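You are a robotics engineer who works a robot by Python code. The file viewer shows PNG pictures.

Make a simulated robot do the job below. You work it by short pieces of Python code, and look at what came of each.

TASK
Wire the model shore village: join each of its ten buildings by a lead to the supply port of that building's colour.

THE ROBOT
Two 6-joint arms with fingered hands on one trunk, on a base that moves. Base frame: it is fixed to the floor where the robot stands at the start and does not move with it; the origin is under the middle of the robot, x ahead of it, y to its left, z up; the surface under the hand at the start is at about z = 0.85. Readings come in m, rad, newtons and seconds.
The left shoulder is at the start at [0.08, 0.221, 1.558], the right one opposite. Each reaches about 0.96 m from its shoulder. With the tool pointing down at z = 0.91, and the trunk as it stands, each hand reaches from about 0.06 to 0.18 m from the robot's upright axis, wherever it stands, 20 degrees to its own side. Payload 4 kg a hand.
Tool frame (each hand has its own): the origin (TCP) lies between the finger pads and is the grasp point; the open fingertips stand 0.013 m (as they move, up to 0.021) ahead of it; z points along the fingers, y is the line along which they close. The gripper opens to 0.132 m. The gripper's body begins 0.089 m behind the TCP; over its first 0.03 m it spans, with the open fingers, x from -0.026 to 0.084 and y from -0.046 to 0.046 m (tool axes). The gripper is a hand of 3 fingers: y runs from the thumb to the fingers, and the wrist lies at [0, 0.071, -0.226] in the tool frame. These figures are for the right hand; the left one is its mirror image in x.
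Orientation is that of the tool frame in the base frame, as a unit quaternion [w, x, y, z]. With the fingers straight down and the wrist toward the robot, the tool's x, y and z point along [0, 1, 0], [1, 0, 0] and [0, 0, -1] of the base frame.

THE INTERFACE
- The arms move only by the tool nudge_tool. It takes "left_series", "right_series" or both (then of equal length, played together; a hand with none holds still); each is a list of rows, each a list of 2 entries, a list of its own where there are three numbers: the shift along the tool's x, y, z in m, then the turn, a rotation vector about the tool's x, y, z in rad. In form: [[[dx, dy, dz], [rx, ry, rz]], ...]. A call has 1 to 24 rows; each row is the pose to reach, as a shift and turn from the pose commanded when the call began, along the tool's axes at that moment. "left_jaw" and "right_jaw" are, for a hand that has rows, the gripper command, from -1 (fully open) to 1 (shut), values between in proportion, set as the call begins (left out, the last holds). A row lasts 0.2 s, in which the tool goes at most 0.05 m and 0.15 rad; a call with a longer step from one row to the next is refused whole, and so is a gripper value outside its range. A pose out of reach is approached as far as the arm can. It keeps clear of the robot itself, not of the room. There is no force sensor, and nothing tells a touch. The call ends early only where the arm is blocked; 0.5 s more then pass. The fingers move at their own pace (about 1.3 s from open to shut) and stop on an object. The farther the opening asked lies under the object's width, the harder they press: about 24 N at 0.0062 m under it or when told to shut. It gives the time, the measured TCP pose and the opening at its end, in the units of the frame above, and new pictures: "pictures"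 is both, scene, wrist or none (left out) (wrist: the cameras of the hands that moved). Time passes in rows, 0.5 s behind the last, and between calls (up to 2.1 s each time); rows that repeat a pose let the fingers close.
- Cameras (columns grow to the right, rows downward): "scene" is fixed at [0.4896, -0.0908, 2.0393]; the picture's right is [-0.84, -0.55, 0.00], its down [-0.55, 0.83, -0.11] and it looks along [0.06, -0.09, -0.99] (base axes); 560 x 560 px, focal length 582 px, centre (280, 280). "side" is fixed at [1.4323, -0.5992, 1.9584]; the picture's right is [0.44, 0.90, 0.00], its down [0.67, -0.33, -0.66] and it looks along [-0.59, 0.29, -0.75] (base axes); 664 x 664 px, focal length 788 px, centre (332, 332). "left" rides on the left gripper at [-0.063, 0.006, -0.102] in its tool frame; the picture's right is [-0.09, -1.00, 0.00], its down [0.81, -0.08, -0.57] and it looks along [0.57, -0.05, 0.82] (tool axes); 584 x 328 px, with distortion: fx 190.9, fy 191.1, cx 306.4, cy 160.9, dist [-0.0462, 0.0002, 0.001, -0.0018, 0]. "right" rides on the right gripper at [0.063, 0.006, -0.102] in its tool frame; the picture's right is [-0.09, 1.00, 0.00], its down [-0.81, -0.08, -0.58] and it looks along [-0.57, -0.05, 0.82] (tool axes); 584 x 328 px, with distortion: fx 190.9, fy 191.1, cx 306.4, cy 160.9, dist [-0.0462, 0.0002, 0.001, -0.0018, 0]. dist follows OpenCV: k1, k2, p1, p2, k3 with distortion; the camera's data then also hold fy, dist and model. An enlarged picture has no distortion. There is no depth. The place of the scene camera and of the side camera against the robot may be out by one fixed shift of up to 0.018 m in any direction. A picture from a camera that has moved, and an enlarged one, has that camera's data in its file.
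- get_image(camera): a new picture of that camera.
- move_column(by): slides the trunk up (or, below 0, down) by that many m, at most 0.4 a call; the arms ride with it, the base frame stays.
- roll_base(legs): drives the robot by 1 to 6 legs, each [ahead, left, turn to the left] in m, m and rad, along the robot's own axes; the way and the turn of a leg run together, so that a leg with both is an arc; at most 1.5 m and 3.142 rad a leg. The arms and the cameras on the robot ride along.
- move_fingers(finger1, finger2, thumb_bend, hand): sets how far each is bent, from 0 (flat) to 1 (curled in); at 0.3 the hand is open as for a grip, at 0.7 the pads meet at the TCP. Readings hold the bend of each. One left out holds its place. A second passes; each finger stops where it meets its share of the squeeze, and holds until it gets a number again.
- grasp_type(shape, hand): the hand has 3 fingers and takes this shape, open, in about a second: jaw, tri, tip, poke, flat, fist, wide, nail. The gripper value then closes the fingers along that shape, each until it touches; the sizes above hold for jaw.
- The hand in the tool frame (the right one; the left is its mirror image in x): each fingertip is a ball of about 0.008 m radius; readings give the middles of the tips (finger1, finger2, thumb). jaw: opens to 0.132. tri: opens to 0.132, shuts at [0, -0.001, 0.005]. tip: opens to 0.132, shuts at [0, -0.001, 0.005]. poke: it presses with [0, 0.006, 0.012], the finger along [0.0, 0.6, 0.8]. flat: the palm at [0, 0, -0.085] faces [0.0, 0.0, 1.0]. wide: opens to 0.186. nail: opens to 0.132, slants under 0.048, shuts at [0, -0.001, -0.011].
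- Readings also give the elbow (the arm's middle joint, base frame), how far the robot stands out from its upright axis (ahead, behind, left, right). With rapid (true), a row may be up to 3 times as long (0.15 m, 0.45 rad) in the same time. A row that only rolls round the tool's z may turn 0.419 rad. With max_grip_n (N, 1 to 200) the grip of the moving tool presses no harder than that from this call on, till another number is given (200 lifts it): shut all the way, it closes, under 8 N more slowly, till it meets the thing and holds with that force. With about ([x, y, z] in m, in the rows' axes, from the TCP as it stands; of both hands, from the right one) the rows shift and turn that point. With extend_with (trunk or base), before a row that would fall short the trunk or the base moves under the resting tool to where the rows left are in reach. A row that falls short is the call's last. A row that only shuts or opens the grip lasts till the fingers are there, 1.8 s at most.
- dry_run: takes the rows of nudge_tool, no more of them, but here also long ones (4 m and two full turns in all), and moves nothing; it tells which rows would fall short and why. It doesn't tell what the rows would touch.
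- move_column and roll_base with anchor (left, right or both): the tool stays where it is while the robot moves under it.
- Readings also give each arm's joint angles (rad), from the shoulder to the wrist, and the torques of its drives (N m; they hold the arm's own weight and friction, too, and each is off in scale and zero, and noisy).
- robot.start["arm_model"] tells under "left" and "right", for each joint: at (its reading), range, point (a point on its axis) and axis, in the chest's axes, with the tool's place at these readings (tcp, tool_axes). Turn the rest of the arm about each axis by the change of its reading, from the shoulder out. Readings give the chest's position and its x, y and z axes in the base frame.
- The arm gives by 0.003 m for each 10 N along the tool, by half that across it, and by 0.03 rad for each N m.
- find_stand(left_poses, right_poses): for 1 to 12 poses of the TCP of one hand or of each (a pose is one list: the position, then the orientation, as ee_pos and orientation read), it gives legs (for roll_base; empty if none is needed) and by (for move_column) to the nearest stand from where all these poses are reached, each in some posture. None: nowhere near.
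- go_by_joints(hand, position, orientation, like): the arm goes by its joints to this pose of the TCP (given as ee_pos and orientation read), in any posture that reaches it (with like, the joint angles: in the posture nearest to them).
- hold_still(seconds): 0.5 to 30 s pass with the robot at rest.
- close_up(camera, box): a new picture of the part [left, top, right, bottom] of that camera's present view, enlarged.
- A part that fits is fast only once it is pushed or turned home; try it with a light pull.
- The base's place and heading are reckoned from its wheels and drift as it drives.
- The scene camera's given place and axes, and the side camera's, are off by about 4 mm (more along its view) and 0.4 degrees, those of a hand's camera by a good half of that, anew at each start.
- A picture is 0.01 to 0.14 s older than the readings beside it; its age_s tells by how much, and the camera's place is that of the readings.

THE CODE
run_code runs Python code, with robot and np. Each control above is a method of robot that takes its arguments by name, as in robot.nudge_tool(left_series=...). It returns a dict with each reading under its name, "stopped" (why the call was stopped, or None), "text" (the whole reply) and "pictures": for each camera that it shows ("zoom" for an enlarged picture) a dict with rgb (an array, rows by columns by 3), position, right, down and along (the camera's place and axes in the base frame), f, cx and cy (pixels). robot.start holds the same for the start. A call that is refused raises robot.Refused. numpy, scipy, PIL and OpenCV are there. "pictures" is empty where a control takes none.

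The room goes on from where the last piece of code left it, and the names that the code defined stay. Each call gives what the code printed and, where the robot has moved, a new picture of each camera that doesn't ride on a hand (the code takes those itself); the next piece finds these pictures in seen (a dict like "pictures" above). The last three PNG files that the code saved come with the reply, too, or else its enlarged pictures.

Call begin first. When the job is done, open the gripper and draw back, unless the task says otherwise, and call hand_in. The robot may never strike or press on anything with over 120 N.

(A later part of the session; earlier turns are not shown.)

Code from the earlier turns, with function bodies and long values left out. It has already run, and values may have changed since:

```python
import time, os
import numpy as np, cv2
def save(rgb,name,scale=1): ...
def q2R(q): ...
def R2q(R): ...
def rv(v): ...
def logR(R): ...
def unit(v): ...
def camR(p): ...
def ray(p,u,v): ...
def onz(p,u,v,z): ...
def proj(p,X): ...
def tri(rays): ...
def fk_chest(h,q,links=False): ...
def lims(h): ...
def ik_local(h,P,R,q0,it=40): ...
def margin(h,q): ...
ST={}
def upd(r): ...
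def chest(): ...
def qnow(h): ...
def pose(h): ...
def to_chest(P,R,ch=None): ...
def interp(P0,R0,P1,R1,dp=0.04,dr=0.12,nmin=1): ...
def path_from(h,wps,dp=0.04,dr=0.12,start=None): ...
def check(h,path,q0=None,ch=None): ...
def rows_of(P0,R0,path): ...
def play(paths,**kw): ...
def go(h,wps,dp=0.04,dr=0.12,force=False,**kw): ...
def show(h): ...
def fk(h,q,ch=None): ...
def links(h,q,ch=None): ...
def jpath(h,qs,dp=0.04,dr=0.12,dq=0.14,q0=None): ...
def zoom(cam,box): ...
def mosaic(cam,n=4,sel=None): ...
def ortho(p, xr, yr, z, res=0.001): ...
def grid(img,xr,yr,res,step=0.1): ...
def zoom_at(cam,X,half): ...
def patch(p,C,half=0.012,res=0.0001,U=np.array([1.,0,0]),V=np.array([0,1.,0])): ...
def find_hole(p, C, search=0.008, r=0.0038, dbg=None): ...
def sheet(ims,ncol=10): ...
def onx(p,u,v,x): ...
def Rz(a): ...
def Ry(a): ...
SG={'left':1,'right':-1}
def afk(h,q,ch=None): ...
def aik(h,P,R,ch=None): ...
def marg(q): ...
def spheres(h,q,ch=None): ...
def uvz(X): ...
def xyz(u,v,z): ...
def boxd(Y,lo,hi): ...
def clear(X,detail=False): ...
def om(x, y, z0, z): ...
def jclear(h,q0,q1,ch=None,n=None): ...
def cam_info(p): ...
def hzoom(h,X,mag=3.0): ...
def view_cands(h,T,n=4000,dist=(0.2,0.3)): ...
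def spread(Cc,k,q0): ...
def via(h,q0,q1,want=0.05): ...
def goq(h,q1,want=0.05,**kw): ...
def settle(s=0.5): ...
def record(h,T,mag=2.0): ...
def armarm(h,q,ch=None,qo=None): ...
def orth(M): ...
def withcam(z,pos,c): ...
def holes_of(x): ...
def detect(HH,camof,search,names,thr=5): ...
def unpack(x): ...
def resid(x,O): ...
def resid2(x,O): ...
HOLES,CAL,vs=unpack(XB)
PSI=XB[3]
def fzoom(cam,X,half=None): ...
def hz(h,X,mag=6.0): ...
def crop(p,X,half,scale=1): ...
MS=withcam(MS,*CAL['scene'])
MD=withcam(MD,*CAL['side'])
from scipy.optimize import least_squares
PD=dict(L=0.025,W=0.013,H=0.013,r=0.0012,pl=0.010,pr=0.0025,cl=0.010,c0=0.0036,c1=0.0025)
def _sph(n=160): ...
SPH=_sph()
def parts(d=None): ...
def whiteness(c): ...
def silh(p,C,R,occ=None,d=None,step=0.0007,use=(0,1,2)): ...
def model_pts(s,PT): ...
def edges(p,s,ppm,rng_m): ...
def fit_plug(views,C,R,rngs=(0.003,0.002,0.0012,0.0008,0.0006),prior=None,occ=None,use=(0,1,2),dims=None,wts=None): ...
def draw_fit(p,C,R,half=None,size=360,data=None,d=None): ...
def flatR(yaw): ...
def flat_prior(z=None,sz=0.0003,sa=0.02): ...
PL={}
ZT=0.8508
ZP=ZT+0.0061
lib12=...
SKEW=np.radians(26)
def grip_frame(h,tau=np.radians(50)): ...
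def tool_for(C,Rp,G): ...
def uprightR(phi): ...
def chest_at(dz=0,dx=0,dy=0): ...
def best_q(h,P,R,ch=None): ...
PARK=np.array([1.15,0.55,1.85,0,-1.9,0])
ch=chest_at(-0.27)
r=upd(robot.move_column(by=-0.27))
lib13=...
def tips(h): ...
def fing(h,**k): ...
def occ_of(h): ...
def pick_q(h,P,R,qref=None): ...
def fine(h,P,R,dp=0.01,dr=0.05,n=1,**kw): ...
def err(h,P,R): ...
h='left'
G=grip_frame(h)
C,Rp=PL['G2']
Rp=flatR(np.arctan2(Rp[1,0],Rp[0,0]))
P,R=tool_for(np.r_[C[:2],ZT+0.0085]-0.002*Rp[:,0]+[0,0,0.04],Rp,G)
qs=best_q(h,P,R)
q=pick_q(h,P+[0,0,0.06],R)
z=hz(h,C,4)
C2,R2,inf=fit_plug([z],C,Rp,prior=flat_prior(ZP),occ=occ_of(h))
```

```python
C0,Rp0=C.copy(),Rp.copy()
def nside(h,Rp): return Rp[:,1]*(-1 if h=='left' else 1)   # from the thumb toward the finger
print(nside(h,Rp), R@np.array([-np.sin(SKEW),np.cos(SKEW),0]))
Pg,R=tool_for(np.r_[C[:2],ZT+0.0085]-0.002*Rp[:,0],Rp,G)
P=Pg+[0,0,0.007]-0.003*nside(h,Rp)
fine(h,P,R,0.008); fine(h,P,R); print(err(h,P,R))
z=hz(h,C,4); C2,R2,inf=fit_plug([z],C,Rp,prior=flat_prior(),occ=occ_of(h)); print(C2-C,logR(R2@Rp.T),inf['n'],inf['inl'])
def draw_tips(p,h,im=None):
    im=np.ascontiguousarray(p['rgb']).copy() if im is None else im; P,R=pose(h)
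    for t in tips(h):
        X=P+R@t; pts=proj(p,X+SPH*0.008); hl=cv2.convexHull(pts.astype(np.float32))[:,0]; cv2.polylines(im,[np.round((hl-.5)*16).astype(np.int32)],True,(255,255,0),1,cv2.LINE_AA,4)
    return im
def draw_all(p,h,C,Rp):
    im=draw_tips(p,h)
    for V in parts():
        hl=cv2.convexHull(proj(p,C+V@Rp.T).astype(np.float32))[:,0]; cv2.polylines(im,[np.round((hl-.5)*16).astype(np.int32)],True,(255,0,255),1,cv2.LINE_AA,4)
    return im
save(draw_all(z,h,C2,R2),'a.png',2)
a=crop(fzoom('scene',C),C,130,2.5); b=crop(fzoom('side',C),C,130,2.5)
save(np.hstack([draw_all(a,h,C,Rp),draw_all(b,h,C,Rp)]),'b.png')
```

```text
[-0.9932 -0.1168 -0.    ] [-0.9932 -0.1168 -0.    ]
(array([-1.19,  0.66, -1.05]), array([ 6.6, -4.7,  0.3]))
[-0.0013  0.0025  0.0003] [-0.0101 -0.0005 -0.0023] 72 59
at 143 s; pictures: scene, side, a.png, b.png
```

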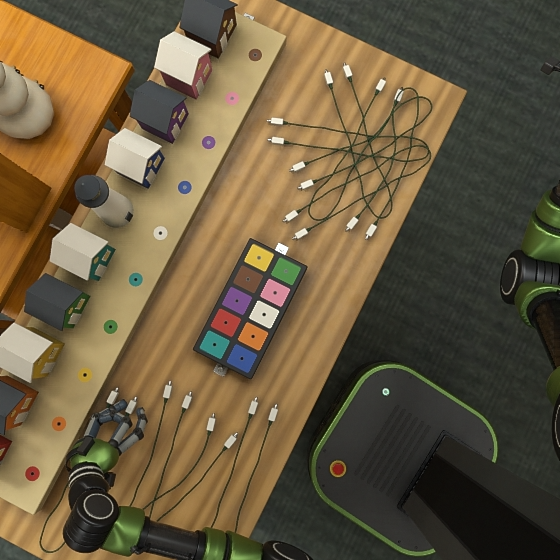

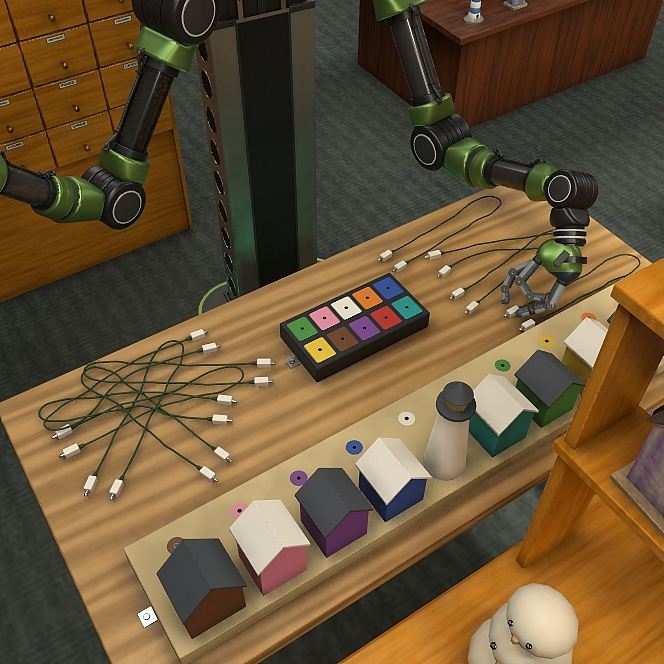

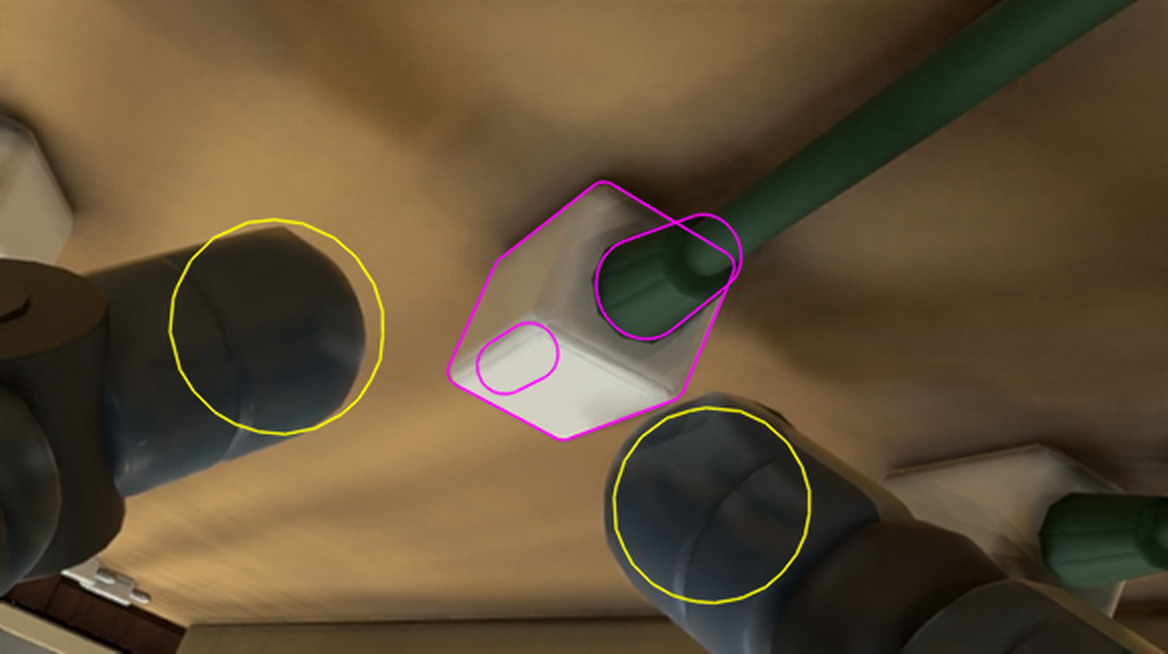

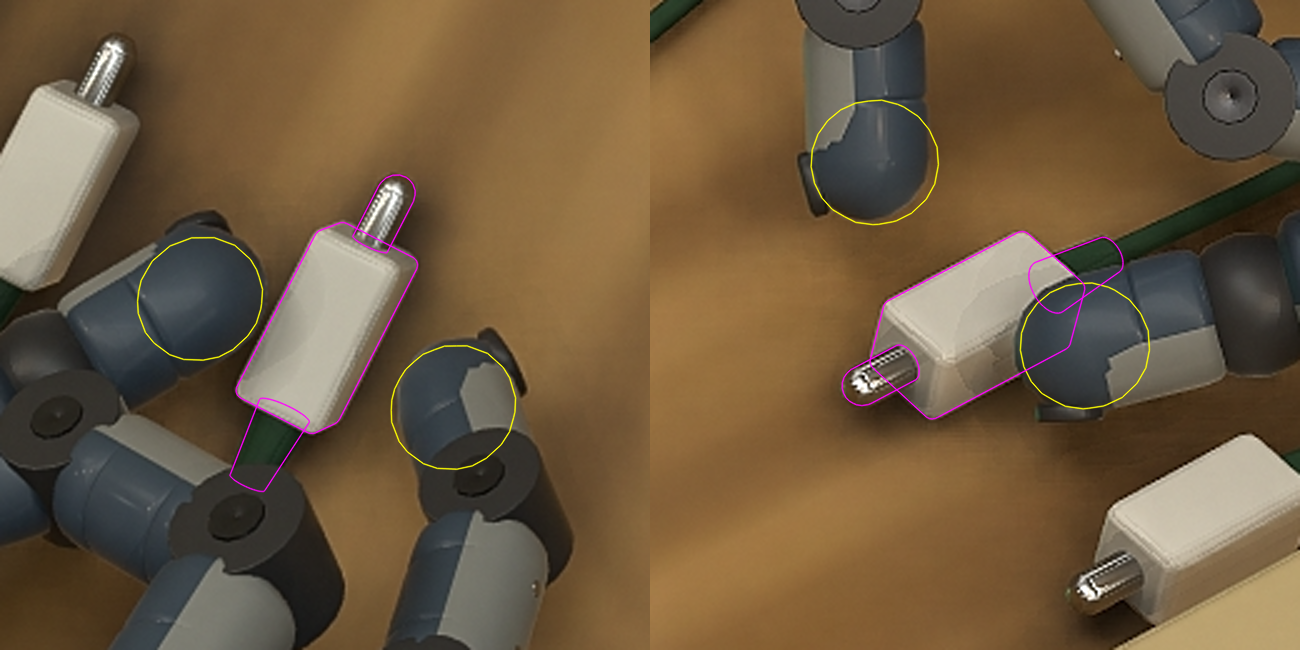

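```python
lib14=r'''
def shift(h,d,w=(0,0,0),dp=0.005,about=None,**kw):
    """relative move in base axes (from the commanded pose); w turns about the base-frame point 'about'"""
    P,R=pose(h); W=rv(w); A=P if about is None else np.asarray(about)
    P1=A+W@(P-A)+np.asarray(d,float); n=max(1,int(np.ceil(np.linalg.norm(P1-P)/dp-1e-6)),int(np.ceil(np.linalg.norm(w)/0.08)))
    path=[(A+rv(np.asarray(w)*k/n)@(P-A)+np.asarray(d,float)*k/n,rv(np.asarray(w)*k/n)@R) for k in range(1,n+1)]
    ok,mm,j,qs=check(h,path)
    if not ok or mm<0 or j>0.9: raise RuntimeError(f'shift bad {ok} {mm} {j}')
    return play({h:path},**kw)
def tips_in(h,C,Rp):
    P,R=pose(h); return (P+tips(h)@R.T-C)@Rp
def in_tool(h,C,Rp):
    P,R=pose(h); return R.T@(C-P),R.T@Rp
def from_tool(h,G):
    P,R=pose(h); return P+R@G[0],R@G[1]
'''
open('/workdir/lib14.py','w').write(lib14); exec(lib14)
t=tips_in(h,C2,R2); print(t*1000)
shift(h,[0,0,0.003-t[2,2]],dp=0.002)
z=hz(h,C,4); C2,R2,inf=fit_plug([z],C2,R2,prior=flat_prior(),occ=occ_of(h)); t=tips_in(h,C2,R2); print(t*1000,C2-C)
gap=abs(t[2,1])-0.006-0.0087; print(gap)
shift(h,nside(h,Rp)*(gap-0.0003),dp=0.002)
z=hz(h,C,4); C2,R2,inf=fit_plug([z],C2,R2,prior=flat_prior(),occ=occ_of(h)); t=tips_in(h,C2,R2); print(t*1000,C2-C)
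im1=draw_all(z,h,C2,R2)
print(fing(h,finger1=0.76),ST['left_bend'])
z=hz(h,C,4); C2,R2,inf=fit_plug([z],C2,R2,occ=occ_of(h)); t=tips_in(h,C2,R2); print(t*1000,C2-C,logR(R2@Rp.T))
save(np.vstack([im1,draw_all(z,h,C2,R2)]),'a.png',1.5)
a=crop(fzoom('scene',C),C,130,2.5); b=crop(fzoom('side',C),C,130,2.5)
save(np.hstack([draw_all(a,h,C,Rp),draw_all(b,h,C,Rp)]),'b.png')
```

```text
[[  3.4178 -20.6926  10.9481]
 [-32.6923  30.0218  45.0129]
 [  0.2622  16.2574   8.0968]]
[[  2.3761 -20.139    5.5095]
 [-33.7952  30.4481  39.6984]
 [ -2.9298  16.3006   4.0587]] [-0.0018  0.001   0.0006]
0.0016005632588476214
[[  2.7205 -20.4861   6.3958]
 [-33.3851  30.1187  40.6278]
 [ -0.0424  15.7398   3.3009]] [-0.0012  0.0016 -0.0003]
[[-0.0133  0.0071  0.0013]
 [ 0.012  -0.0217 -0.0441]
 [-0.0005 -0.0156  0.005 ]] [0.72, 1.0, 0.67]
[[ -6.3173 -11.9743   3.4837]
 [-35.8247  22.4791  41.8629]
 [ -3.7856  14.2209   3.0098]] [ 0.0031 -0.0002 -0.    ] [-0.016   0.0189 -0.0469]
at 147 s; pictures: scene, side, a.png, b.png
```

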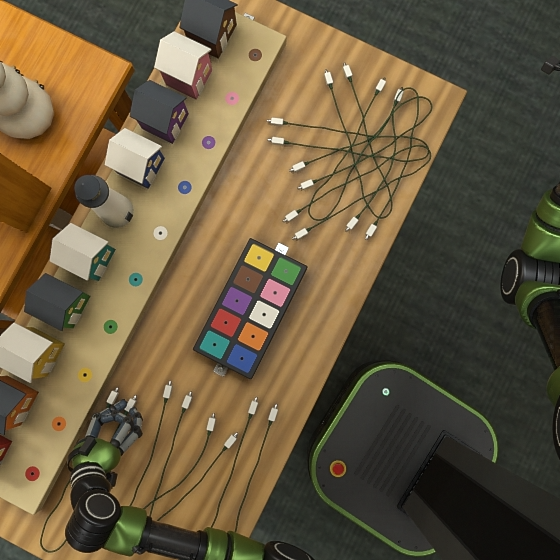

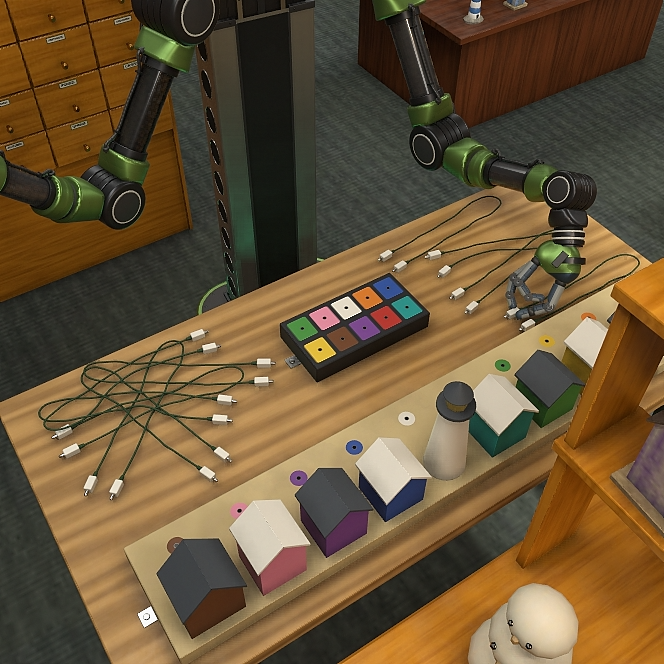

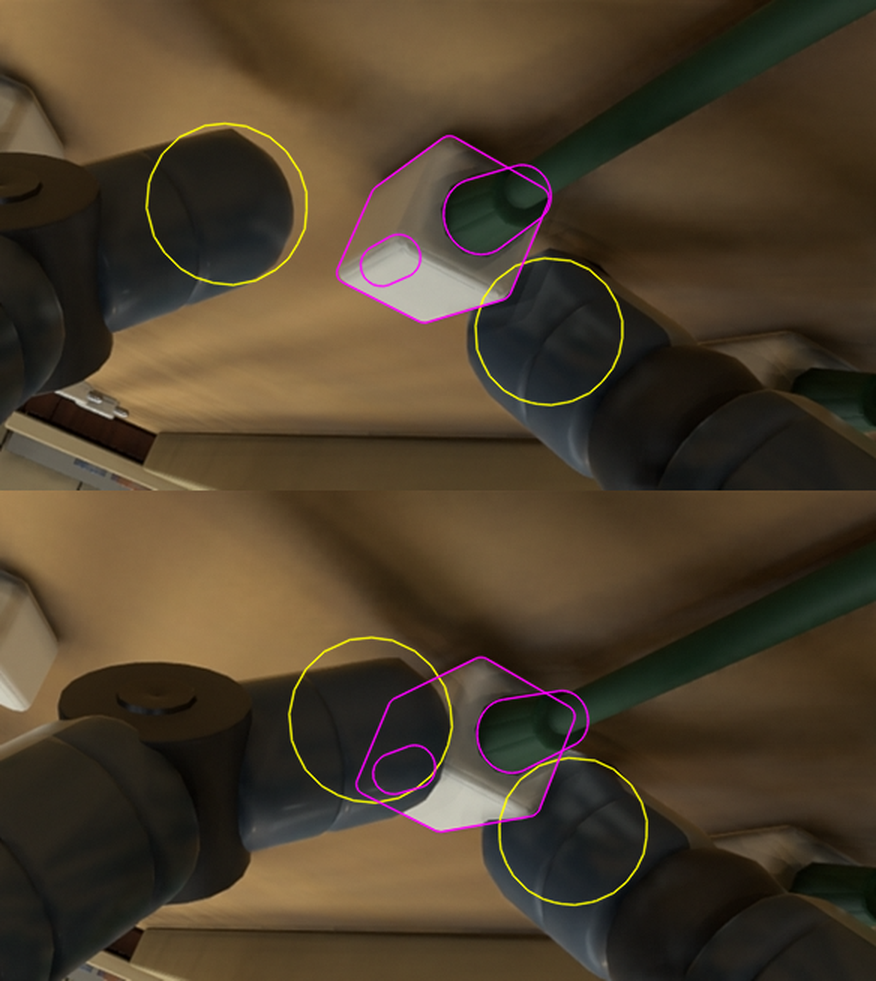

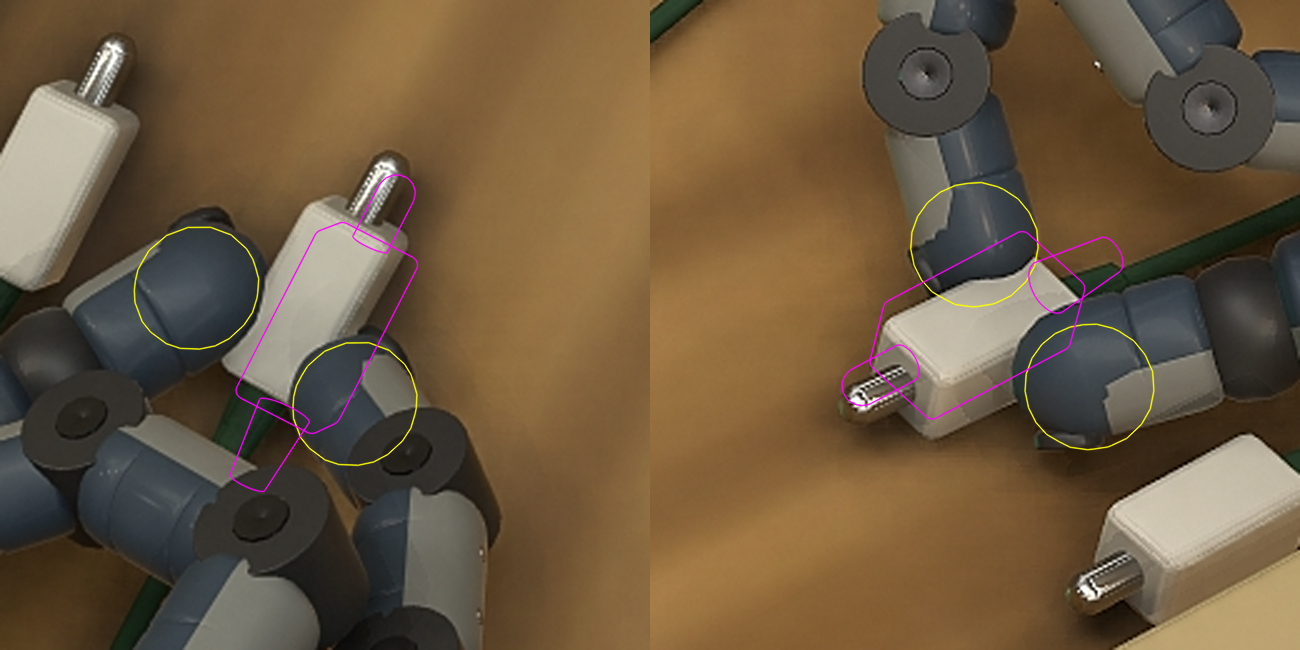

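```python
lib15=r'''
def draw_tips(p,h,im=None):
    im=np.ascontiguousarray(p['rgb']).copy() if im is None else im; P,R=pose(h)
    for t,rad in zip(tips(h),(0.0074,0.0074,0.0087)):
        X=P+R@t; pts=proj(p,X+SPH*rad); hl=cv2.convexHull(pts.astype(np.float32))[:,0]; cv2.polylines(im,[np.round((hl-.5)*16).astype(np.int32)],True,(255,255,0),1,cv2.LINE_AA,4)
    return im
def draw_all(p,h,C,Rp):
    im=draw_tips(p,h)
    for V in parts():
        hl=cv2.convexHull(proj(p,C+V@Rp.T).astype(np.float32))[:,0]; cv2.polylines(im,[np.round((hl-.5)*16).astype(np.int32)],True,(255,0,255),1,cv2.LINE_AA,4)
    return im
def fixed_pair(h,C,Rp,half=130,sc=2.0):
    a=crop(fzoom('scene',C),C,half,sc); b=crop(fzoom('side',C),C,half,sc)
    return a,b,np.hstack([draw_all(a,h,C,Rp),draw_all(b,h,C,Rp)])
'''
open('/workdir/lib15.py','w').write(lib15); exec(lib15)
Gh=in_tool(h,C2,R2); print(Gh[0],logR(G[1].T@Gh[1]))
shift(h,[0,0,0.04],dp=0.008); print(tips(h))
C2,R2=from_tool(h,Gh); z=hz(h,C2,5); C2,R2,inf=fit_plug([z],C2,R2,occ=occ_of(h)); print(tips_in(h,C2,R2)*1000,inf['n'],inf['inl'])
Gh=in_tool(h,C2,R2); print(Gh[0],logR(G[1].T@Gh[1]))
save(draw_all(z,h,C2,R2),'a.png',2)
a,b,im=fixed_pair(h,C2,R2); save(im,'b.png')
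```

```text
[-0.0068 -0.0026  0.009 ] [-0.0291 -0.0142 -0.0494]
[[-0.0119  0.0111  0.0016]
 [ 0.012  -0.0217 -0.0441]
 [ 0.0006 -0.0098  0.0038]]
[[-11.376  -15.8681   7.726 ]
 [-44.0816  20.8564  44.0193]
 [-11.6851   8.573    7.0657]] 18 14
[-0.0018  0.0001  0.0163] [ 0.0296 -0.0826 -0.1355]
at 148 s; pictures: scene, side, a.png, b.png
```

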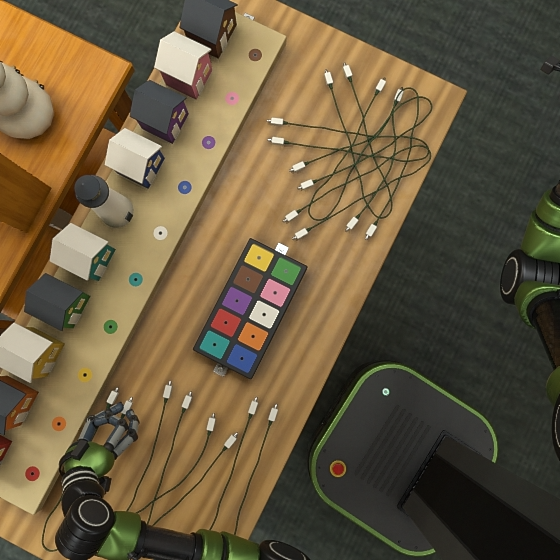

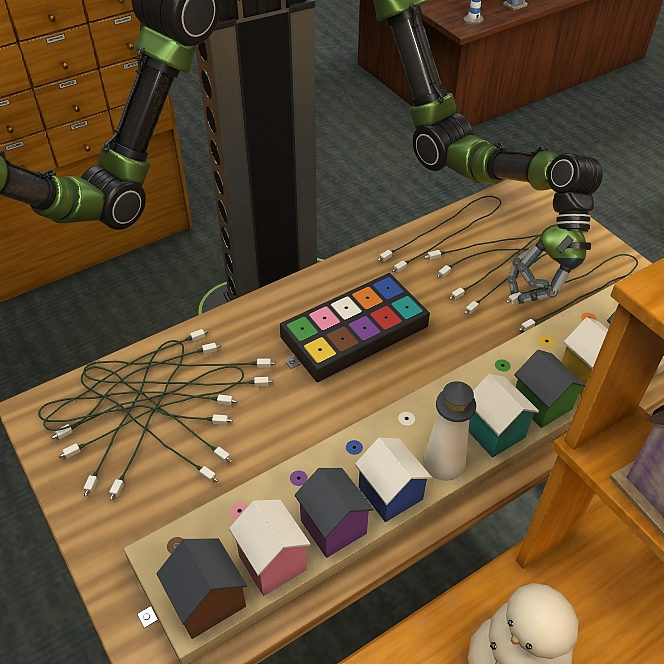

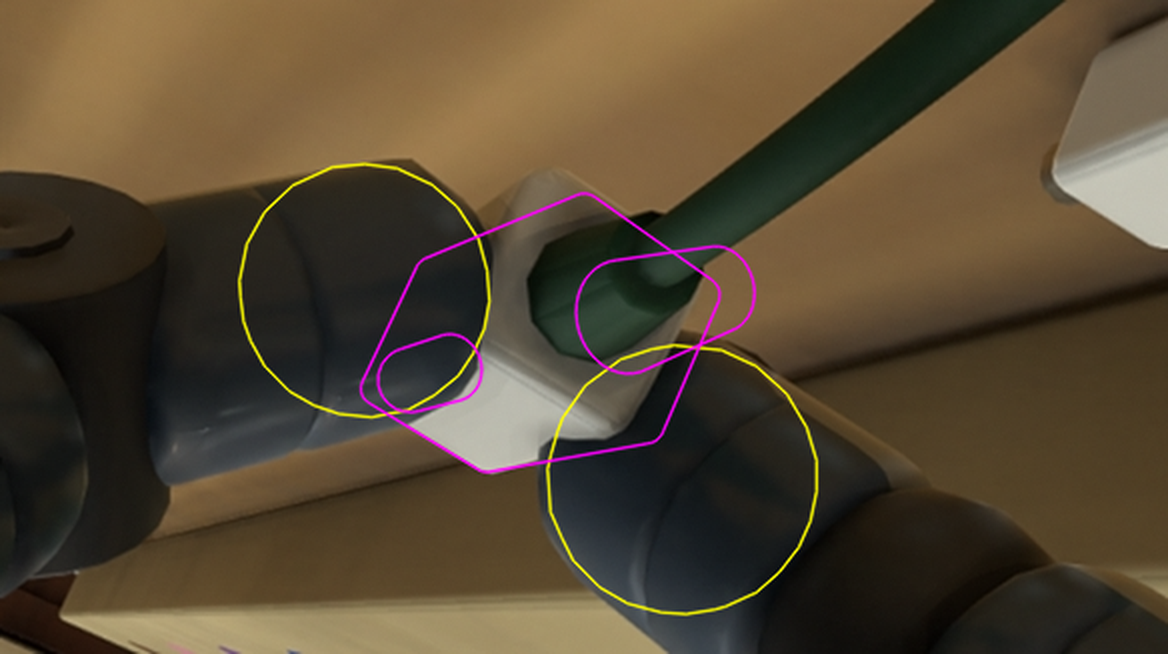

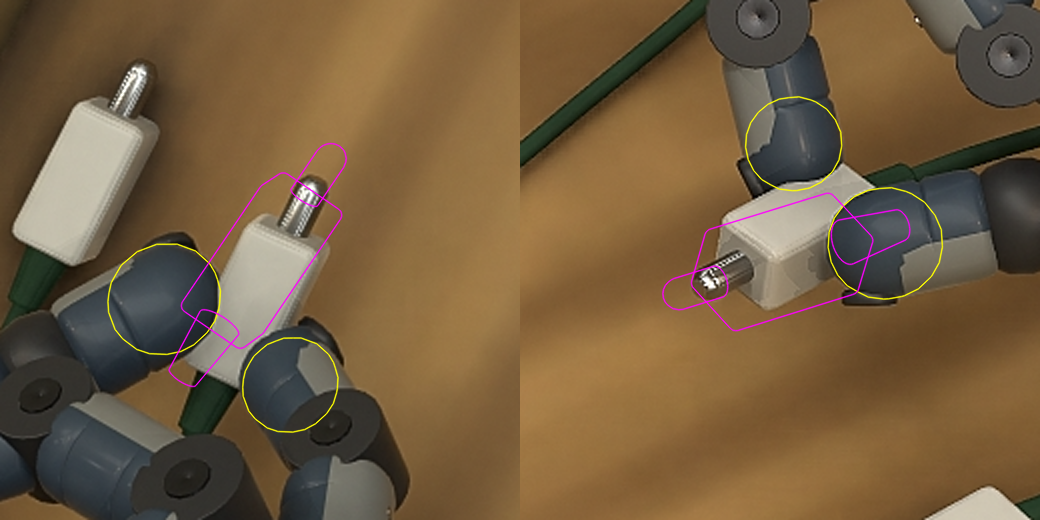

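```python
lib16=r'''
def whiteness(c):
    c=np.asarray(c,float); mx=c.max(-1); mn=c.min(-1)
    return np.clip((mn/(mx+1)-0.50)/0.13,0,1)*np.clip((mx-45)/30,0,1)*np.clip((c[...,0]/(c[...,2]+1)-0.93)/0.08,0,1)*np.clip((c[...,0]/(c[...,1]+1)-0.85)/0.1,0,1)
def occ_of(h):
    P,R=pose(h); t=tips(h); f,th=t[0],t[2]; o=[]
    for k in np.linspace(0,1,6):
        o.append(np.r_[f+k*np.array([0,0.019,-0.011]),0.0080+0.002*k]); o.append(np.r_[th+k*np.array([0,-0.016,-0.02]),0.0092+0.001*k])
    s=-SG[h]
    for c,r in(([.012,.029,-.009],.0125),([.012,.036,-.022],.011),([.012,.043,-.037],.015),([.012,.038,-.055],.013),([.012,.034,-.072],.014),([-.012,-.021,-.044],.008),([-.012,-.013,-.036],.008),([-.012,-.005,-.028],.012),([-.012,.012,-.031],.01),([-.012,.028,-.035],.014),([0,-.044,-.038],.015),([0,0,-.115],.04)):
        o.append([s*c[0],c[1],c[2],r])
    o=np.array(o); o[:,:3]=P+o[:,:3]@R.T; return o
def hidden(p,X,occ,slack=0.0007):
    D=X-p['position']; dist=np.linalg.norm(D,axis=1); D=D/dist[:,None]
    O=occ[:,:3]-p['position']; al=D@O.T; h2=occ[None,:,3]**2-((O*O).sum(1)[None]-al**2)
    return ((h2>0)&(al-np.sqrt(np.maximum(h2,0))<dist[:,None]-slack)&(al>0)).any(1)
def silh(p,C,R,occ=None,d=None,step=0.0006,use=(0,1,2)):
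    d=d or PD; PT=parts(d); out=[]; hulls=[]; dep=np.dot(C-p['position'],p['along']); ppm=p['f']/dep
    cx=((p['position']-C)@R)[0]; front={0:False,1:cx>d['L']/2,2:cx<-d['L']/2}
    for V in PT:
        uv=proj(p,C+V@R.T); idx=cv2.convexHull(uv.astype(np.float32),returnPoints=False)[:,0]; hulls.append((idx,uv[idx]))
    for k,(idx,uv) in enumerate(hulls):
        if k not in use: continue
        e=np.roll(uv,-1,0)-uv; ln=np.linalg.norm(e,axis=1); cum=np.r_[0,np.cumsum(ln)]; cen=uv.mean(0)
        for s in np.arange(0,cum[-1],max(step*ppm,1.5)):
            j=min(np.searchsorted(cum,s,'right')-1,len(idx)-1); t=(s-cum[j])/max(ln[j],1e-9); pt=uv[j]+t*e[j]
            n=np.array([e[j,1],-e[j,0]])/max(ln[j],1e-9)
            if n@(pt-cen)<0: n=-n
            if not front[k] and any(cv2.pointPolygonTest(hulls[m][1].astype(np.float32),(float(pt[0]),float(pt[1])),True)>-0.0004*ppm for m in range(3) if m!=k and (k>0 or front[m])): continue
            out.append((k,idx[j],idx[(j+1)%len(idx)],t,pt[0],pt[1],n[0],n[1]))
    out=np.array(out)
    if occ is not None and len(out): out=out[~hidden(p,C+model_pts(out,PT)@R.T,occ)]
    return out,ppm
def fit_plug(views,C,R,rngs=(0.003,0.002,0.0012,0.0008,0.0006),prior=None,occ=None,use=(0,1,2),dims=None,off=0.0):
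    """views after the first may be shifted together against it (sd 'off')"""
    C=np.array(C,float); R=R.copy(); d=dict(PD); dims=dims or []; O=np.zeros(3); nd=len(dims)
    for rg in rngs:
        data=[]
        for vi,p in enumerate(views):
            o=O*(vi>0); oc=None if occ is None else occ+np.r_[o,0]
            s,ppm=silh(p,C+o,R,oc,d,use=use)
            if not len(s): continue
            t,ok=edges(p,s,ppm,rg); s=s[ok]; t=t[ok]
            if len(s): data.append((p,s,s[:,4:6]+t[:,None]*s[:,6:8],ppm*max(0.00012,0.6/ppm),vi))
        def res(x):
            dd=dict(d)
            for k,n in enumerate(dims): dd[n]=d[n]+x[9+k]
            PT=parts(dd); C2=C+x[:3]; R2=R@rv(x[3:6]); O2=O+x[6:9]*(off>0); r=[]
            for p,s,e,sg,vi in data:
                r.append(((proj(p,C2+O2*(vi>0)+model_pts(s,PT)@R2.T)-e)*s[:,6:8]).sum(1)/sg*np.where(s[:,0]==1,0.5,1))
            r=np.concatenate(r) if r else np.zeros(0); k=max(1.0,rg/0.0006); r=np.sign(r)*k*np.sqrt(np.log1p((r/k)**2))
            return np.r_[r,x[:3]/0.002,x[3:6]/0.15,(O+x[6:9])/(off or 1e-4),x[9:]/0.002,[] if prior is None else prior(C2,R2)]
        so=least_squares(res,np.zeros(9+nd),x_scale=np.r_[[.001]*3,[.05]*3,[.001]*(3+nd)],max_nfev=12); x=so.x
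        C=C+x[:3]; R=R@rv(x[3:6]); O=O+x[6:9]*(off>0)
        for k,n in enumerate(dims): d[n]+=x[9+k]
    k=0; per={}
    for _,s,_,_,vi in data: per[vi]=(int((np.abs(so.fun[k:k+len(s)])<1.0).sum()),len(s)); k+=len(s)
    return C,R,dict(n=k,inl=sum(a for a,b in per.values()),per=per,O=O,d=d,data=data,cov=np.linalg.inv(so.jac.T@so.jac))
RF,RT=0.0074,0.0087
def tip_prior(h,sg=0.0008):
    P,R=pose(h); T=P+tips(h)@R.T; s=1 if h=='left' else -1
    def f(C,Rp):
        t=(T-C)@Rp
        return np.r_[(-s*t[0,1]-0.006-RF+0.0009)/sg,(s*t[2,1]-0.006-RT+0.0009)/sg,(t[0,2]-t[2,2])/0.002,(t[0,0]-t[2,0])/0.003,((t[0,2]+t[2,2])/2-0.0028)/0.002]
    return f
def guess_from_tips(h,Gh):
    """keep the old plug axes, centre it between the tips"""
    t=tips(h); c,Q=Gh; mid=t[2]+(t[0]-t[2])*(0.006+RT)/(0.012+RF+RT)
    return c+Q[:,1]*((mid-c)@Q[:,1]),Q
'''
open('/workdir/lib16.py','w').write(lib16); exec(lib16)
Gh=guess_from_tips(h,(np.array([-0.0068,-0.0026,0.006]),G[1])); C2,R2=from_tool(h,Gh)
t0=time.time()
Ca,Ra,inf=fit_plug([z],C2,R2,occ=occ_of(h),prior=tip_prior(h)); print(tips_in(h,Ca,Ra)*1000,inf['per'],in_tool(h,Ca,Ra)[0],logR(G[1].T@in_tool(h,Ca,Ra)[1]),time.time()-t0)
Cb,Rb,inf=fit_plug([z,a,b],Ca,Ra,occ=occ_of(h),prior=tip_prior(h),off=0.001,dims=['c0','c1','cl']); print(tips_in(h,Cb,Rb)*1000,inf['per'],inf['O'],in_tool(h,Cb,Rb)[0],logR(G[1].T@in_tool(h,Cb,Rb)[1]),inf['d'])
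save(np.vstack([draw_all(z,h,Ca,Ra),draw_all(z,h,Cb,Rb)]),'a.png',1.5)
save(np.hstack([draw_all(v,h,Cb+inf['O'],Rb) for v in(a,b)]),'b.png')
```

```text
[[ -5.7833 -10.5501   4.8263]
 [-35.409   32.1714  36.9625]
 [ -2.6436  13.6356   3.068 ]] {0: (69, 97)} [-0.0064  0.0016  0.0085] [ 0.0775 -0.0175  0.0056] 0.832085371017456
[[ -7.2465 -11.185    4.9282]
 [-36.1938  30.223   39.3226]
 [ -3.9365  13.0325   4.2522]] {0: (71, 95), 1: (91, 131), 2: (77, 127)} [ 0.0005 -0.0006 -0.0013] [-0.0057  0.0014  0.01  ] [ 0.0313 -0.0287  0.0123] {'L': 0.0243, 'W': 0.0124, 'H': 0.0122, 'r': 0.0012, 'pl': 0.0098, 'pr': 0.0025, 'cl': np.float64(0.010226379509543394), 'c0': np.float64(0.003825280737608115), 'c1': np.float64(0.0027797585805273287)}
at 148 s; pictures: a.png, b.png
```

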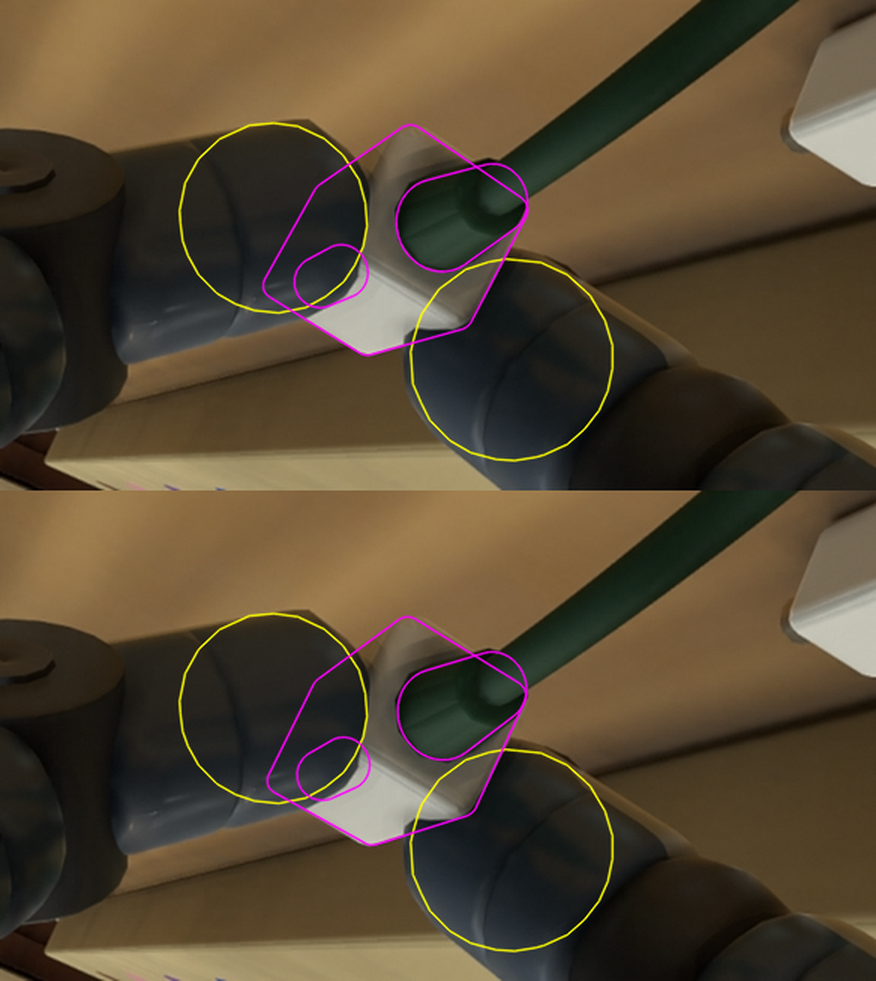

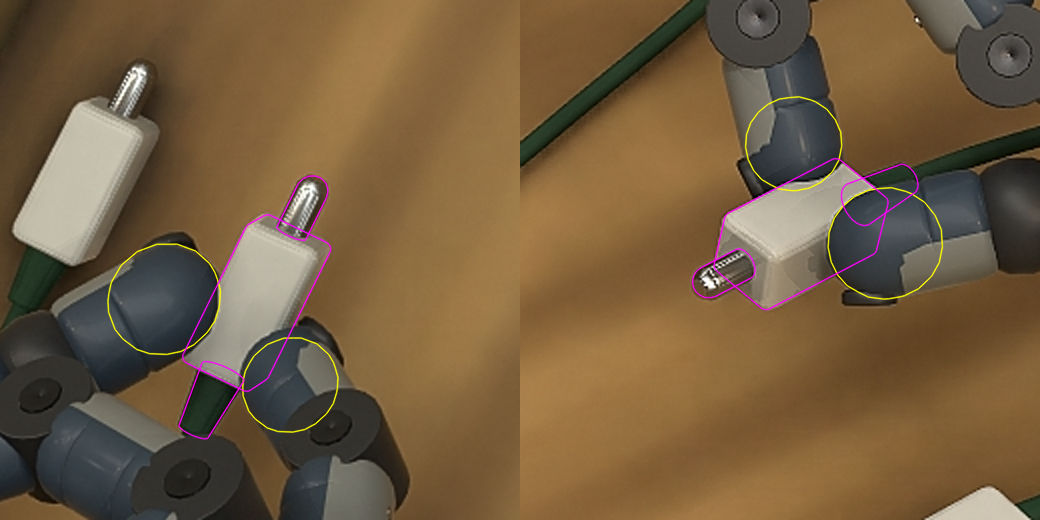

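```python
PD.update(cl=0.0102,c0=0.0039,c1=0.0028)
lib17=r'''
def inhand(h,Gh,fixed=True,name=None,rngs=(0.003,0.002,0.0012,0.0008,0.0006),quiet=False):
    G0=guess_from_tips(h,Gh); C,Rp=from_tool(h,G0); z=hz(h,C,5); vs=[z]
    if fixed: vs+=[crop(fzoom(c,C),C,110,1) for c in (('scene','side') if fixed is True else fixed)]
    C,Rp,inf=fit_plug(vs[:1],C,Rp,rngs,occ=occ_of(h),prior=tip_prior(h))
    if fixed: C,Rp,inf=fit_plug(vs,C,Rp,(0.002,0.0012,0.0008,0.0006),occ=occ_of(h),prior=tip_prior(h),off=0.001)
    G2=in_tool(h,C,Rp); t=tips_in(h,C,Rp)*1000
    if not quiet: print('inhand',np.round(G2[0]*1000,1),'turn vs last',np.round(np.degrees(logR(Gh[1].T@G2[1])),1),'tips',np.round(t[0],1),np.round(t[2],1),inf['per'],'O',np.round(inf['O']*1000,1),'axis',np.round(Rp[:,0],3))
    im=draw_all(z,h,C,Rp)
    if fixed: im=np.hstack([im]+[cv2.resize(draw_all(crop(v,C,110,1.5),h,C+inf['O'],Rp),(327,327)) for v in vs[1:]])
    if name: save(im,name)
    inf['im']=im; inf['z']=z
    return G2,inf
def plug_path(h,Gh,wps,dp=0.025,dr=0.1,start=None):
    C,Rp=start or from_tool(h,Gh); out=[]
    for C1,R1 in wps:
        C1=np.asarray(C1,float); n=1
        while True:
            seg=[tool_for(c,r,Gh) for c,r in interp(C,Rp,C1,R1,dp,dr,n)]; allp=[tool_for(C,Rp,Gh)]+seg
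            if max(np.linalg.norm(a[0]-b[0]) for a,b in zip(allp,allp[1:]))<0.045: break
            n=len(seg)+1
        out+=seg; C,Rp=C1,R1
    return out
def path_report(h,path,q0=None):
    ok,mm,j,qs=check(h,path,q0); cl=[clear(spheres(h,q),True) for q in qs]; w=min(cl,key=lambda c:c[0])
    return dict(ok=bool(ok),margin=round(mm,3),jump=round(float(j),2),clear=(round(float(w[0]),4),w[1],int(w[2])),n=len(path),minq5=round(float(np.abs(qs[:,4]).min()),2),minq3=round(float(qs[:,2].min()),2),qend=qs[-1])
def carry(h,Gh,wps,dp=0.025,dr=0.1,minclear=0.003):
    p=plug_path(h,Gh,wps,dp,dr); rep=path_report(h,p)
    if not rep['ok'] or rep['margin']<0.03 or rep['jump']>0.8 or rep['clear'][0]<minclear: raise RuntimeError(str(rep))
    return play({h:p})
'''
open('/workdir/lib17.py','w').write(lib17); exec(lib17)
Gh=in_tool(h,Cb,Rb); settle(3)
Gh,inf=inhand(h,Gh); ims=[inf['im']]
Cn,Rn=from_tool(h,Gh)
wps=[(Cn+[0,0.02,0.03],Rn),(xyz(0.70,0.14,0.95),uprightR(np.radians(225)+PSI))]
print(path_report(h,plug_path(h,Gh,wps)))
carry(h,Gh,wps); settle()
Gh,inf=inhand(h,Gh); ims.append(inf['im']); save(np.vstack(ims),'a.png')
```

```text
inhand [-5.7  1.3 10.2] turn vs last [1.1 0.  0.1] tips [ -7.4 -11.2   5.3] [-4.1 13.   4.1] {0: (74, 95), 1: (104, 133), 2: (111, 129)} O [ 0.3 -0.4 -1.2] axis [ 0.132 -0.991  0.025]
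{'ok': True, 'margin': -0.361, 'jump': 0.06, 'clear': (0.0362, 'board', 2), 'n': 20, 'minq5': 1.11, 'minq3': 1.54, 'qend': array([-0.2557,  0.3276,  1.8249, -0.5473, -1.1096, -3.3628])}
Traceback (most recent call last):
  File "code29", line 40, in <module>
    carry(h,Gh,wps); settle()
    ~~~~~^^^^^^^^^^
RuntimeError: {'ok': True, 'margin': -0.361, 'jump': 0.06, 'clear': (0.0362, 'board', 2), 'n': 20, 'minq5': 1.11, 'minq3': 1.54, 'qend': array([-0.2557,  0.3276,  1.8249, -0.5473, -1.1096, -3.3628])}
at 151 s; pictures: scene, side, 186_zoom.png, 187_zoom.png, 188_zoom.png
```

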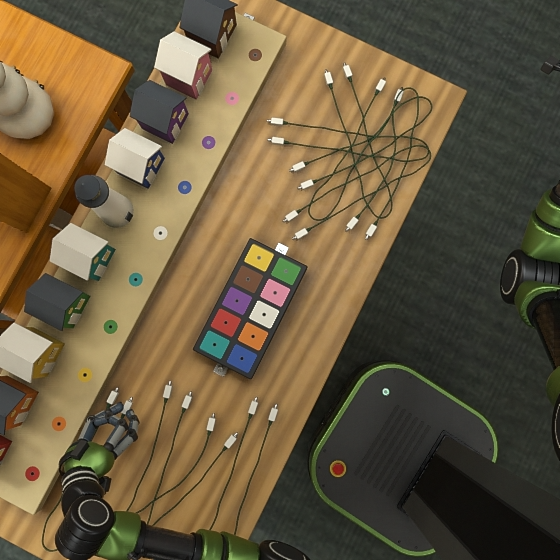

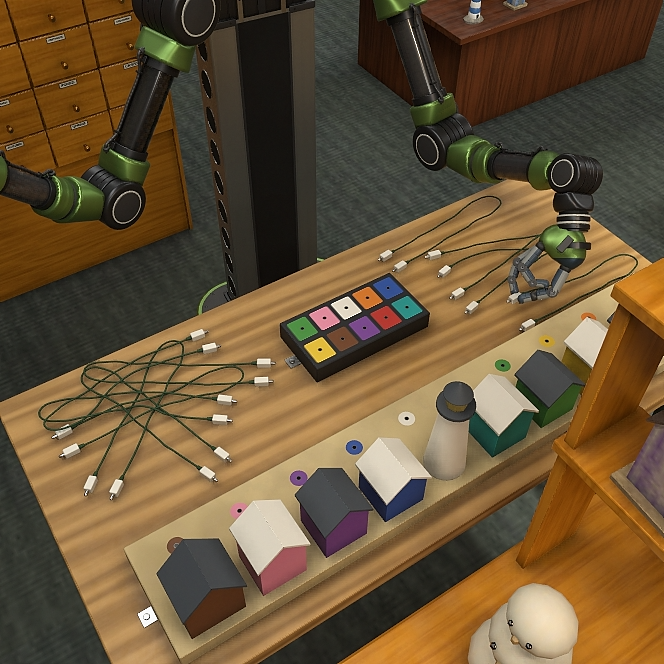

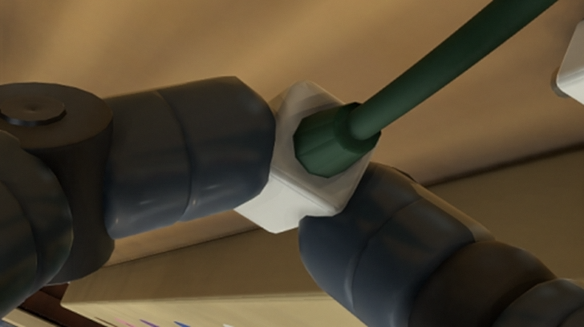

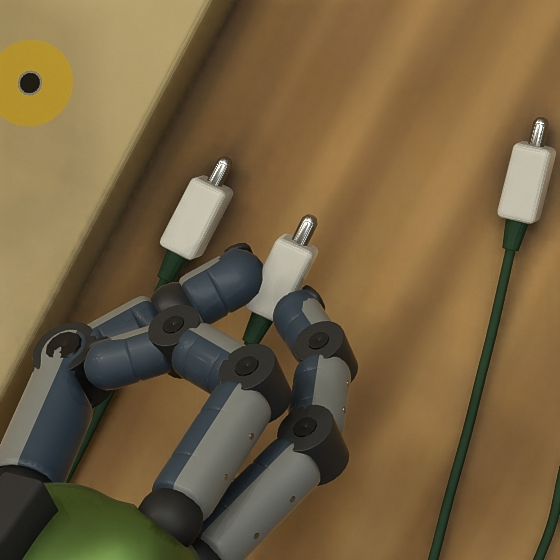

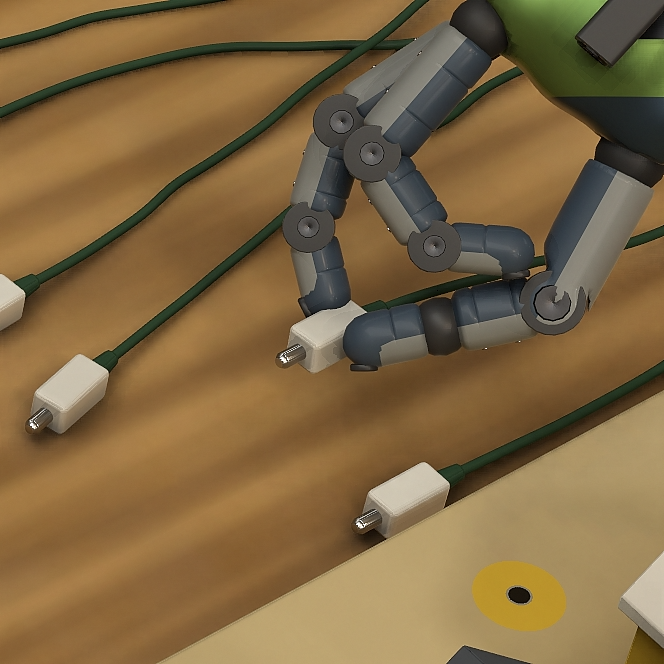

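```python
def unwrapped(h,P,R,ch=None):
    s=aik(h,P,R,ch)
    if not s: return None
    q=s[0].copy(); return q
for hh,names in(('left',['s_red','s_yellow','s_green','p_red','p_yellow','p_green']),('right',['s_teal','s_blue','s_pink','p_teal','p_yellow'])):
    for n in names:
        print(hh,n)
        for ph in range(120,271,30):
            q=unwrapped(hh,*tool_for(HOLES[n]+[0,0,0.017],uprightR(np.radians(ph)+PSI),grip_frame(hh)))
            if q is not None: print('   ',ph,np.round(q,2))
for n in PL:
    for hh in('left','right'):
        q=unwrapped(hh,*tool_for(PL[n][0],PL[n][1],grip_frame(hh)))
        if q is not None and (hh=='left')==(n[0]>'F'): print(n,hh,np.round(q,2))
```

```text
left s_red
    150 [ 0.49  0.71  1.03  1.17 -1.66  1.04]
    180 [ 0.39  0.48  1.44  0.94 -1.21  1.48]
    210 [ 0.22  0.41  1.55  0.33 -0.84  2.12]
    240 [ 0.05  0.52  1.37 -0.52 -0.84  3.01]
    270 [-0.02  0.8   0.87 -1.05 -1.12 -2.6 ]
left s_yellow
    120 [ 0.2   0.92  0.65  1.14 -1.8   0.78]
    150 [ 0.15  0.57  1.28  1.08 -1.4   1.28]
    180 [-0.    0.43  1.52  0.65 -0.96  1.8 ]
    210 [-0.18  0.46  1.46 -0.17 -0.78  2.64]
    240 [-0.3   0.67  1.11 -0.88 -0.98 -2.86]
left s_green
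    120 [ 0.05  0.91  0.67  1.16 -1.66  0.85]
    150 [-0.04  0.59  1.25  1.01 -1.24  1.36]
    180 [-0.2   0.49  1.42  0.47 -0.84  1.97]
    210 [-0.36  0.58  1.28 -0.42 -0.76  2.9 ]
    240 [-0.45  0.87  0.74 -1.04 -1.   -2.59]
left p_red
    120 [-0.21  0.34  1.68  1.13 -1.61  1.35]
    150 [-0.37  0.18  1.9   0.73 -1.16  1.77]
    180 [-0.6   0.18  1.9  -0.03 -0.92  2.48]
    210 [-0.76  0.34  1.68 -0.73 -1.09 -3.1 ]
    240 [-0.8   0.59  1.27 -1.08 -1.42 -2.64]
    270 [-0.75  0.97  0.57 -1.15 -1.72 -2.15]
left p_yellow
    120 [-0.46  0.5   1.42  1.03 -1.36  1.38]
    150 [-0.62  0.39  1.6   0.54 -0.95  1.92]
    180 [-0.81  0.44  1.51 -0.29 -0.83  2.75]
    210 [-0.91  0.66  1.14 -0.92 -1.06 -2.82]
left p_green
    120 [-0.52  0.37  1.63  0.99 -1.35  1.48]
    150 [-0.71  0.28  1.76  0.44 -0.96  2.03]
    180 [-0.9   0.36  1.65 -0.39 -0.9   2.84]
    210 [-1.    0.57  1.3  -0.94 -1.17 -2.82]
    240 [-1.    0.96  0.59 -1.16 -1.47 -2.27]
right s_teal
    120 [-0.47  0.83  0.82 -0.93 -0.86 -2.77]
    150 [-0.36  0.59  1.25 -0.12 -0.69  2.59]
    180 [-0.19  0.56  1.3   0.71 -0.92  1.7 ]
    210 [-0.06  0.74  0.99  1.1  -1.36  1.16]
right s_blue
    120 [-0.14  0.67  1.12 -0.55 -0.74  3.05]
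    150 [ 0.01  0.55  1.32  0.38 -0.77  2.06]
    180 [ 0.17  0.63  1.19  0.97 -1.15  1.39]
    210 [ 0.26  0.96  0.58  1.16 -1.57  0.85]
right s_pink
    120 [ 0.19  0.77  0.93 -0.1  -0.55  2.56]
    150 [ 0.35  0.75  0.98  0.81 -0.83  1.56]
    180 [ 0.47  1.08  0.33  1.19 -1.23  0.86]
right p_teal
    120 [-0.71  0.34  1.67 -0.9  -1.26 -2.94]
    150 [-0.59  0.14  1.95 -0.35 -0.98  2.78]
    180 [-0.35  0.08  2.03  0.48 -1.04  2.01]
    210 [-0.14  0.18  1.89  1.02 -1.47  1.5 ]
    240 [-0.05  0.4   1.58  1.26 -1.93  1.19]
    270 [-0.07  0.68  1.12  1.21 -2.32  0.81]
right p_yellow
    120 [-0.31  0.16  1.93 -0.59 -1.07  3.01]
    150 [-0.1   0.03  2.08  0.2  -0.97  2.27]
    180 [ 0.16  0.08  2.02  0.88 -1.32  1.64]
    210 [ 0.29  0.28  1.77  1.21 -1.79  1.31]
    240 [ 0.3   0.53  1.38  1.29 -2.22  1.  ]
    270 [ 0.23  0.82  0.86  0.98 -2.54  0.44]
A1 right [ 0.47  0.57  1.23 -0.02 -1.02 -1.76]
A2 right [ 0.42  0.46  1.41 -0.09 -1.11 -1.68]
B1 right [ 0.4   0.68  1.04 -0.72 -1.48 -0.53]
B2 right [ 0.49  0.63  1.12 -0.68 -1.41 -0.66]
C1 right [ 0.45  0.83  0.78 -0.71 -1.91  0.06]
C2 right [ 0.48  0.59  1.18 -0.79 -1.91 -0.13]
D1 right [ 0.56  0.46  1.41  0.45 -1.23 -2.41]
D2 right [ 0.55  0.34  1.61  0.39 -1.29 -2.34]
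E1 right [ 0.46  0.3   1.65  0.46 -1.34 -2.42]
E2 right [ 0.45  0.17  1.83  0.42 -1.36 -2.34]
F1 right [ 0.68  0.24  1.75  0.68 -1.61 -2.81]
F2 right [ 0.76  0.22  1.75  0.79 -1.71 -2.96]
G1 left [ 0.2   0.58  1.21  0.5  -1.21 -2.52]
G2 left [ 0.21  0.45  1.42  0.5  -1.28 -2.49]
H1 left [ 0.05  0.22  1.76  0.24 -1.24 -2.09]
H2 left [ 0.08  0.17  1.83  0.36 -1.32 -2.25]
I1 left [ 0.09 -0.06  2.1   0.26 -1.28 -2.12]
I2 left [ 0.2  -0.01  2.04  0.6  -1.48 -2.6 ]
J1 left [-0.1  -0.15  2.19  0.19 -1.3  -2.02]
J2 left [-0.18 -0.29  2.3   0.13 -1.21 -1.98]
at 151 s; pictures: none, as the robot has not moved
```

```python
Cn,Rn=from_tool(h,Gh); PHI=np.radians(240)+PSI
for ph in(235,240,245):
    Ru=uprightR(np.radians(ph)+PSI); T=HOLES['s_yellow']
    wps=[(Cn+[0,0.02,0.03],Rn),(xyz(0.70,0.14,0.95),Ru),(T+[0,0,0.05],Ru),(T+[0,0,0.012],Ru)]
    print(ph,path_report(h,plug_path(h,Gh,wps)))
Ru=uprightR(PHI)
carry(h,Gh,[(Cn+[0,0.02,0.03],Rn),(xyz(0.70,0.14,0.95),Ru)]); settle()
Gh,inf=inhand(h,Gh); save(inf['im'],'a.png',1.2)
```

```text
235 {'ok': True, 'margin': -0.18, 'jump': 0.12, 'clear': (0.0069, 'board', 5), 'n': 26, 'minq5': 0.96, 'minq3': 1.12, 'qend': array([-0.3086,  0.6582,  1.1211, -0.8792, -0.9639, -2.8945])}
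240 {'ok': True, 'margin': -0.097, 'jump': 0.13, 'clear': (0.007, 'board', 5), 'n': 26, 'minq5': 1.01, 'minq3': 1.03, 'qend': array([-0.3192,  0.7121,  1.0253, -0.9577, -1.015 , -2.7849])}
245 {'ok': True, 'margin': -0.019, 'jump': 0.15, 'clear': (0.0038, 'houses', 2), 'n': 26, 'minq5': 1.07, 'minq3': 0.91, 'qend': array([-0.3271,  0.7739,  0.9129, -1.0263, -1.0663, -2.6762])}
Traceback (most recent call last):
  File "code31", line 8, in <module>
    carry(h,Gh,[(Cn+[0,0.02,0.03],Rn),(xyz(0.70,0.14,0.95),Ru)]); settle()
    ~~~~~^^^^^^^^^^^^^^^^^^^^^^^^^^^^^^^^^^^^^^^^^^^^^^^^^^^^^^^
RuntimeError: {'ok': True, 'margin': -0.097, 'jump': 0.08, 'clear': (0.0362, 'board', 2), 'n': 19, 'minq5': 1.23, 'minq3': 1.54, 'qend': array([-0.3067,  0.4324,  1.6614, -0.8159, -1.233 , -3.0991])}
at 151 s; pictures: none, as the robot has not moved
```

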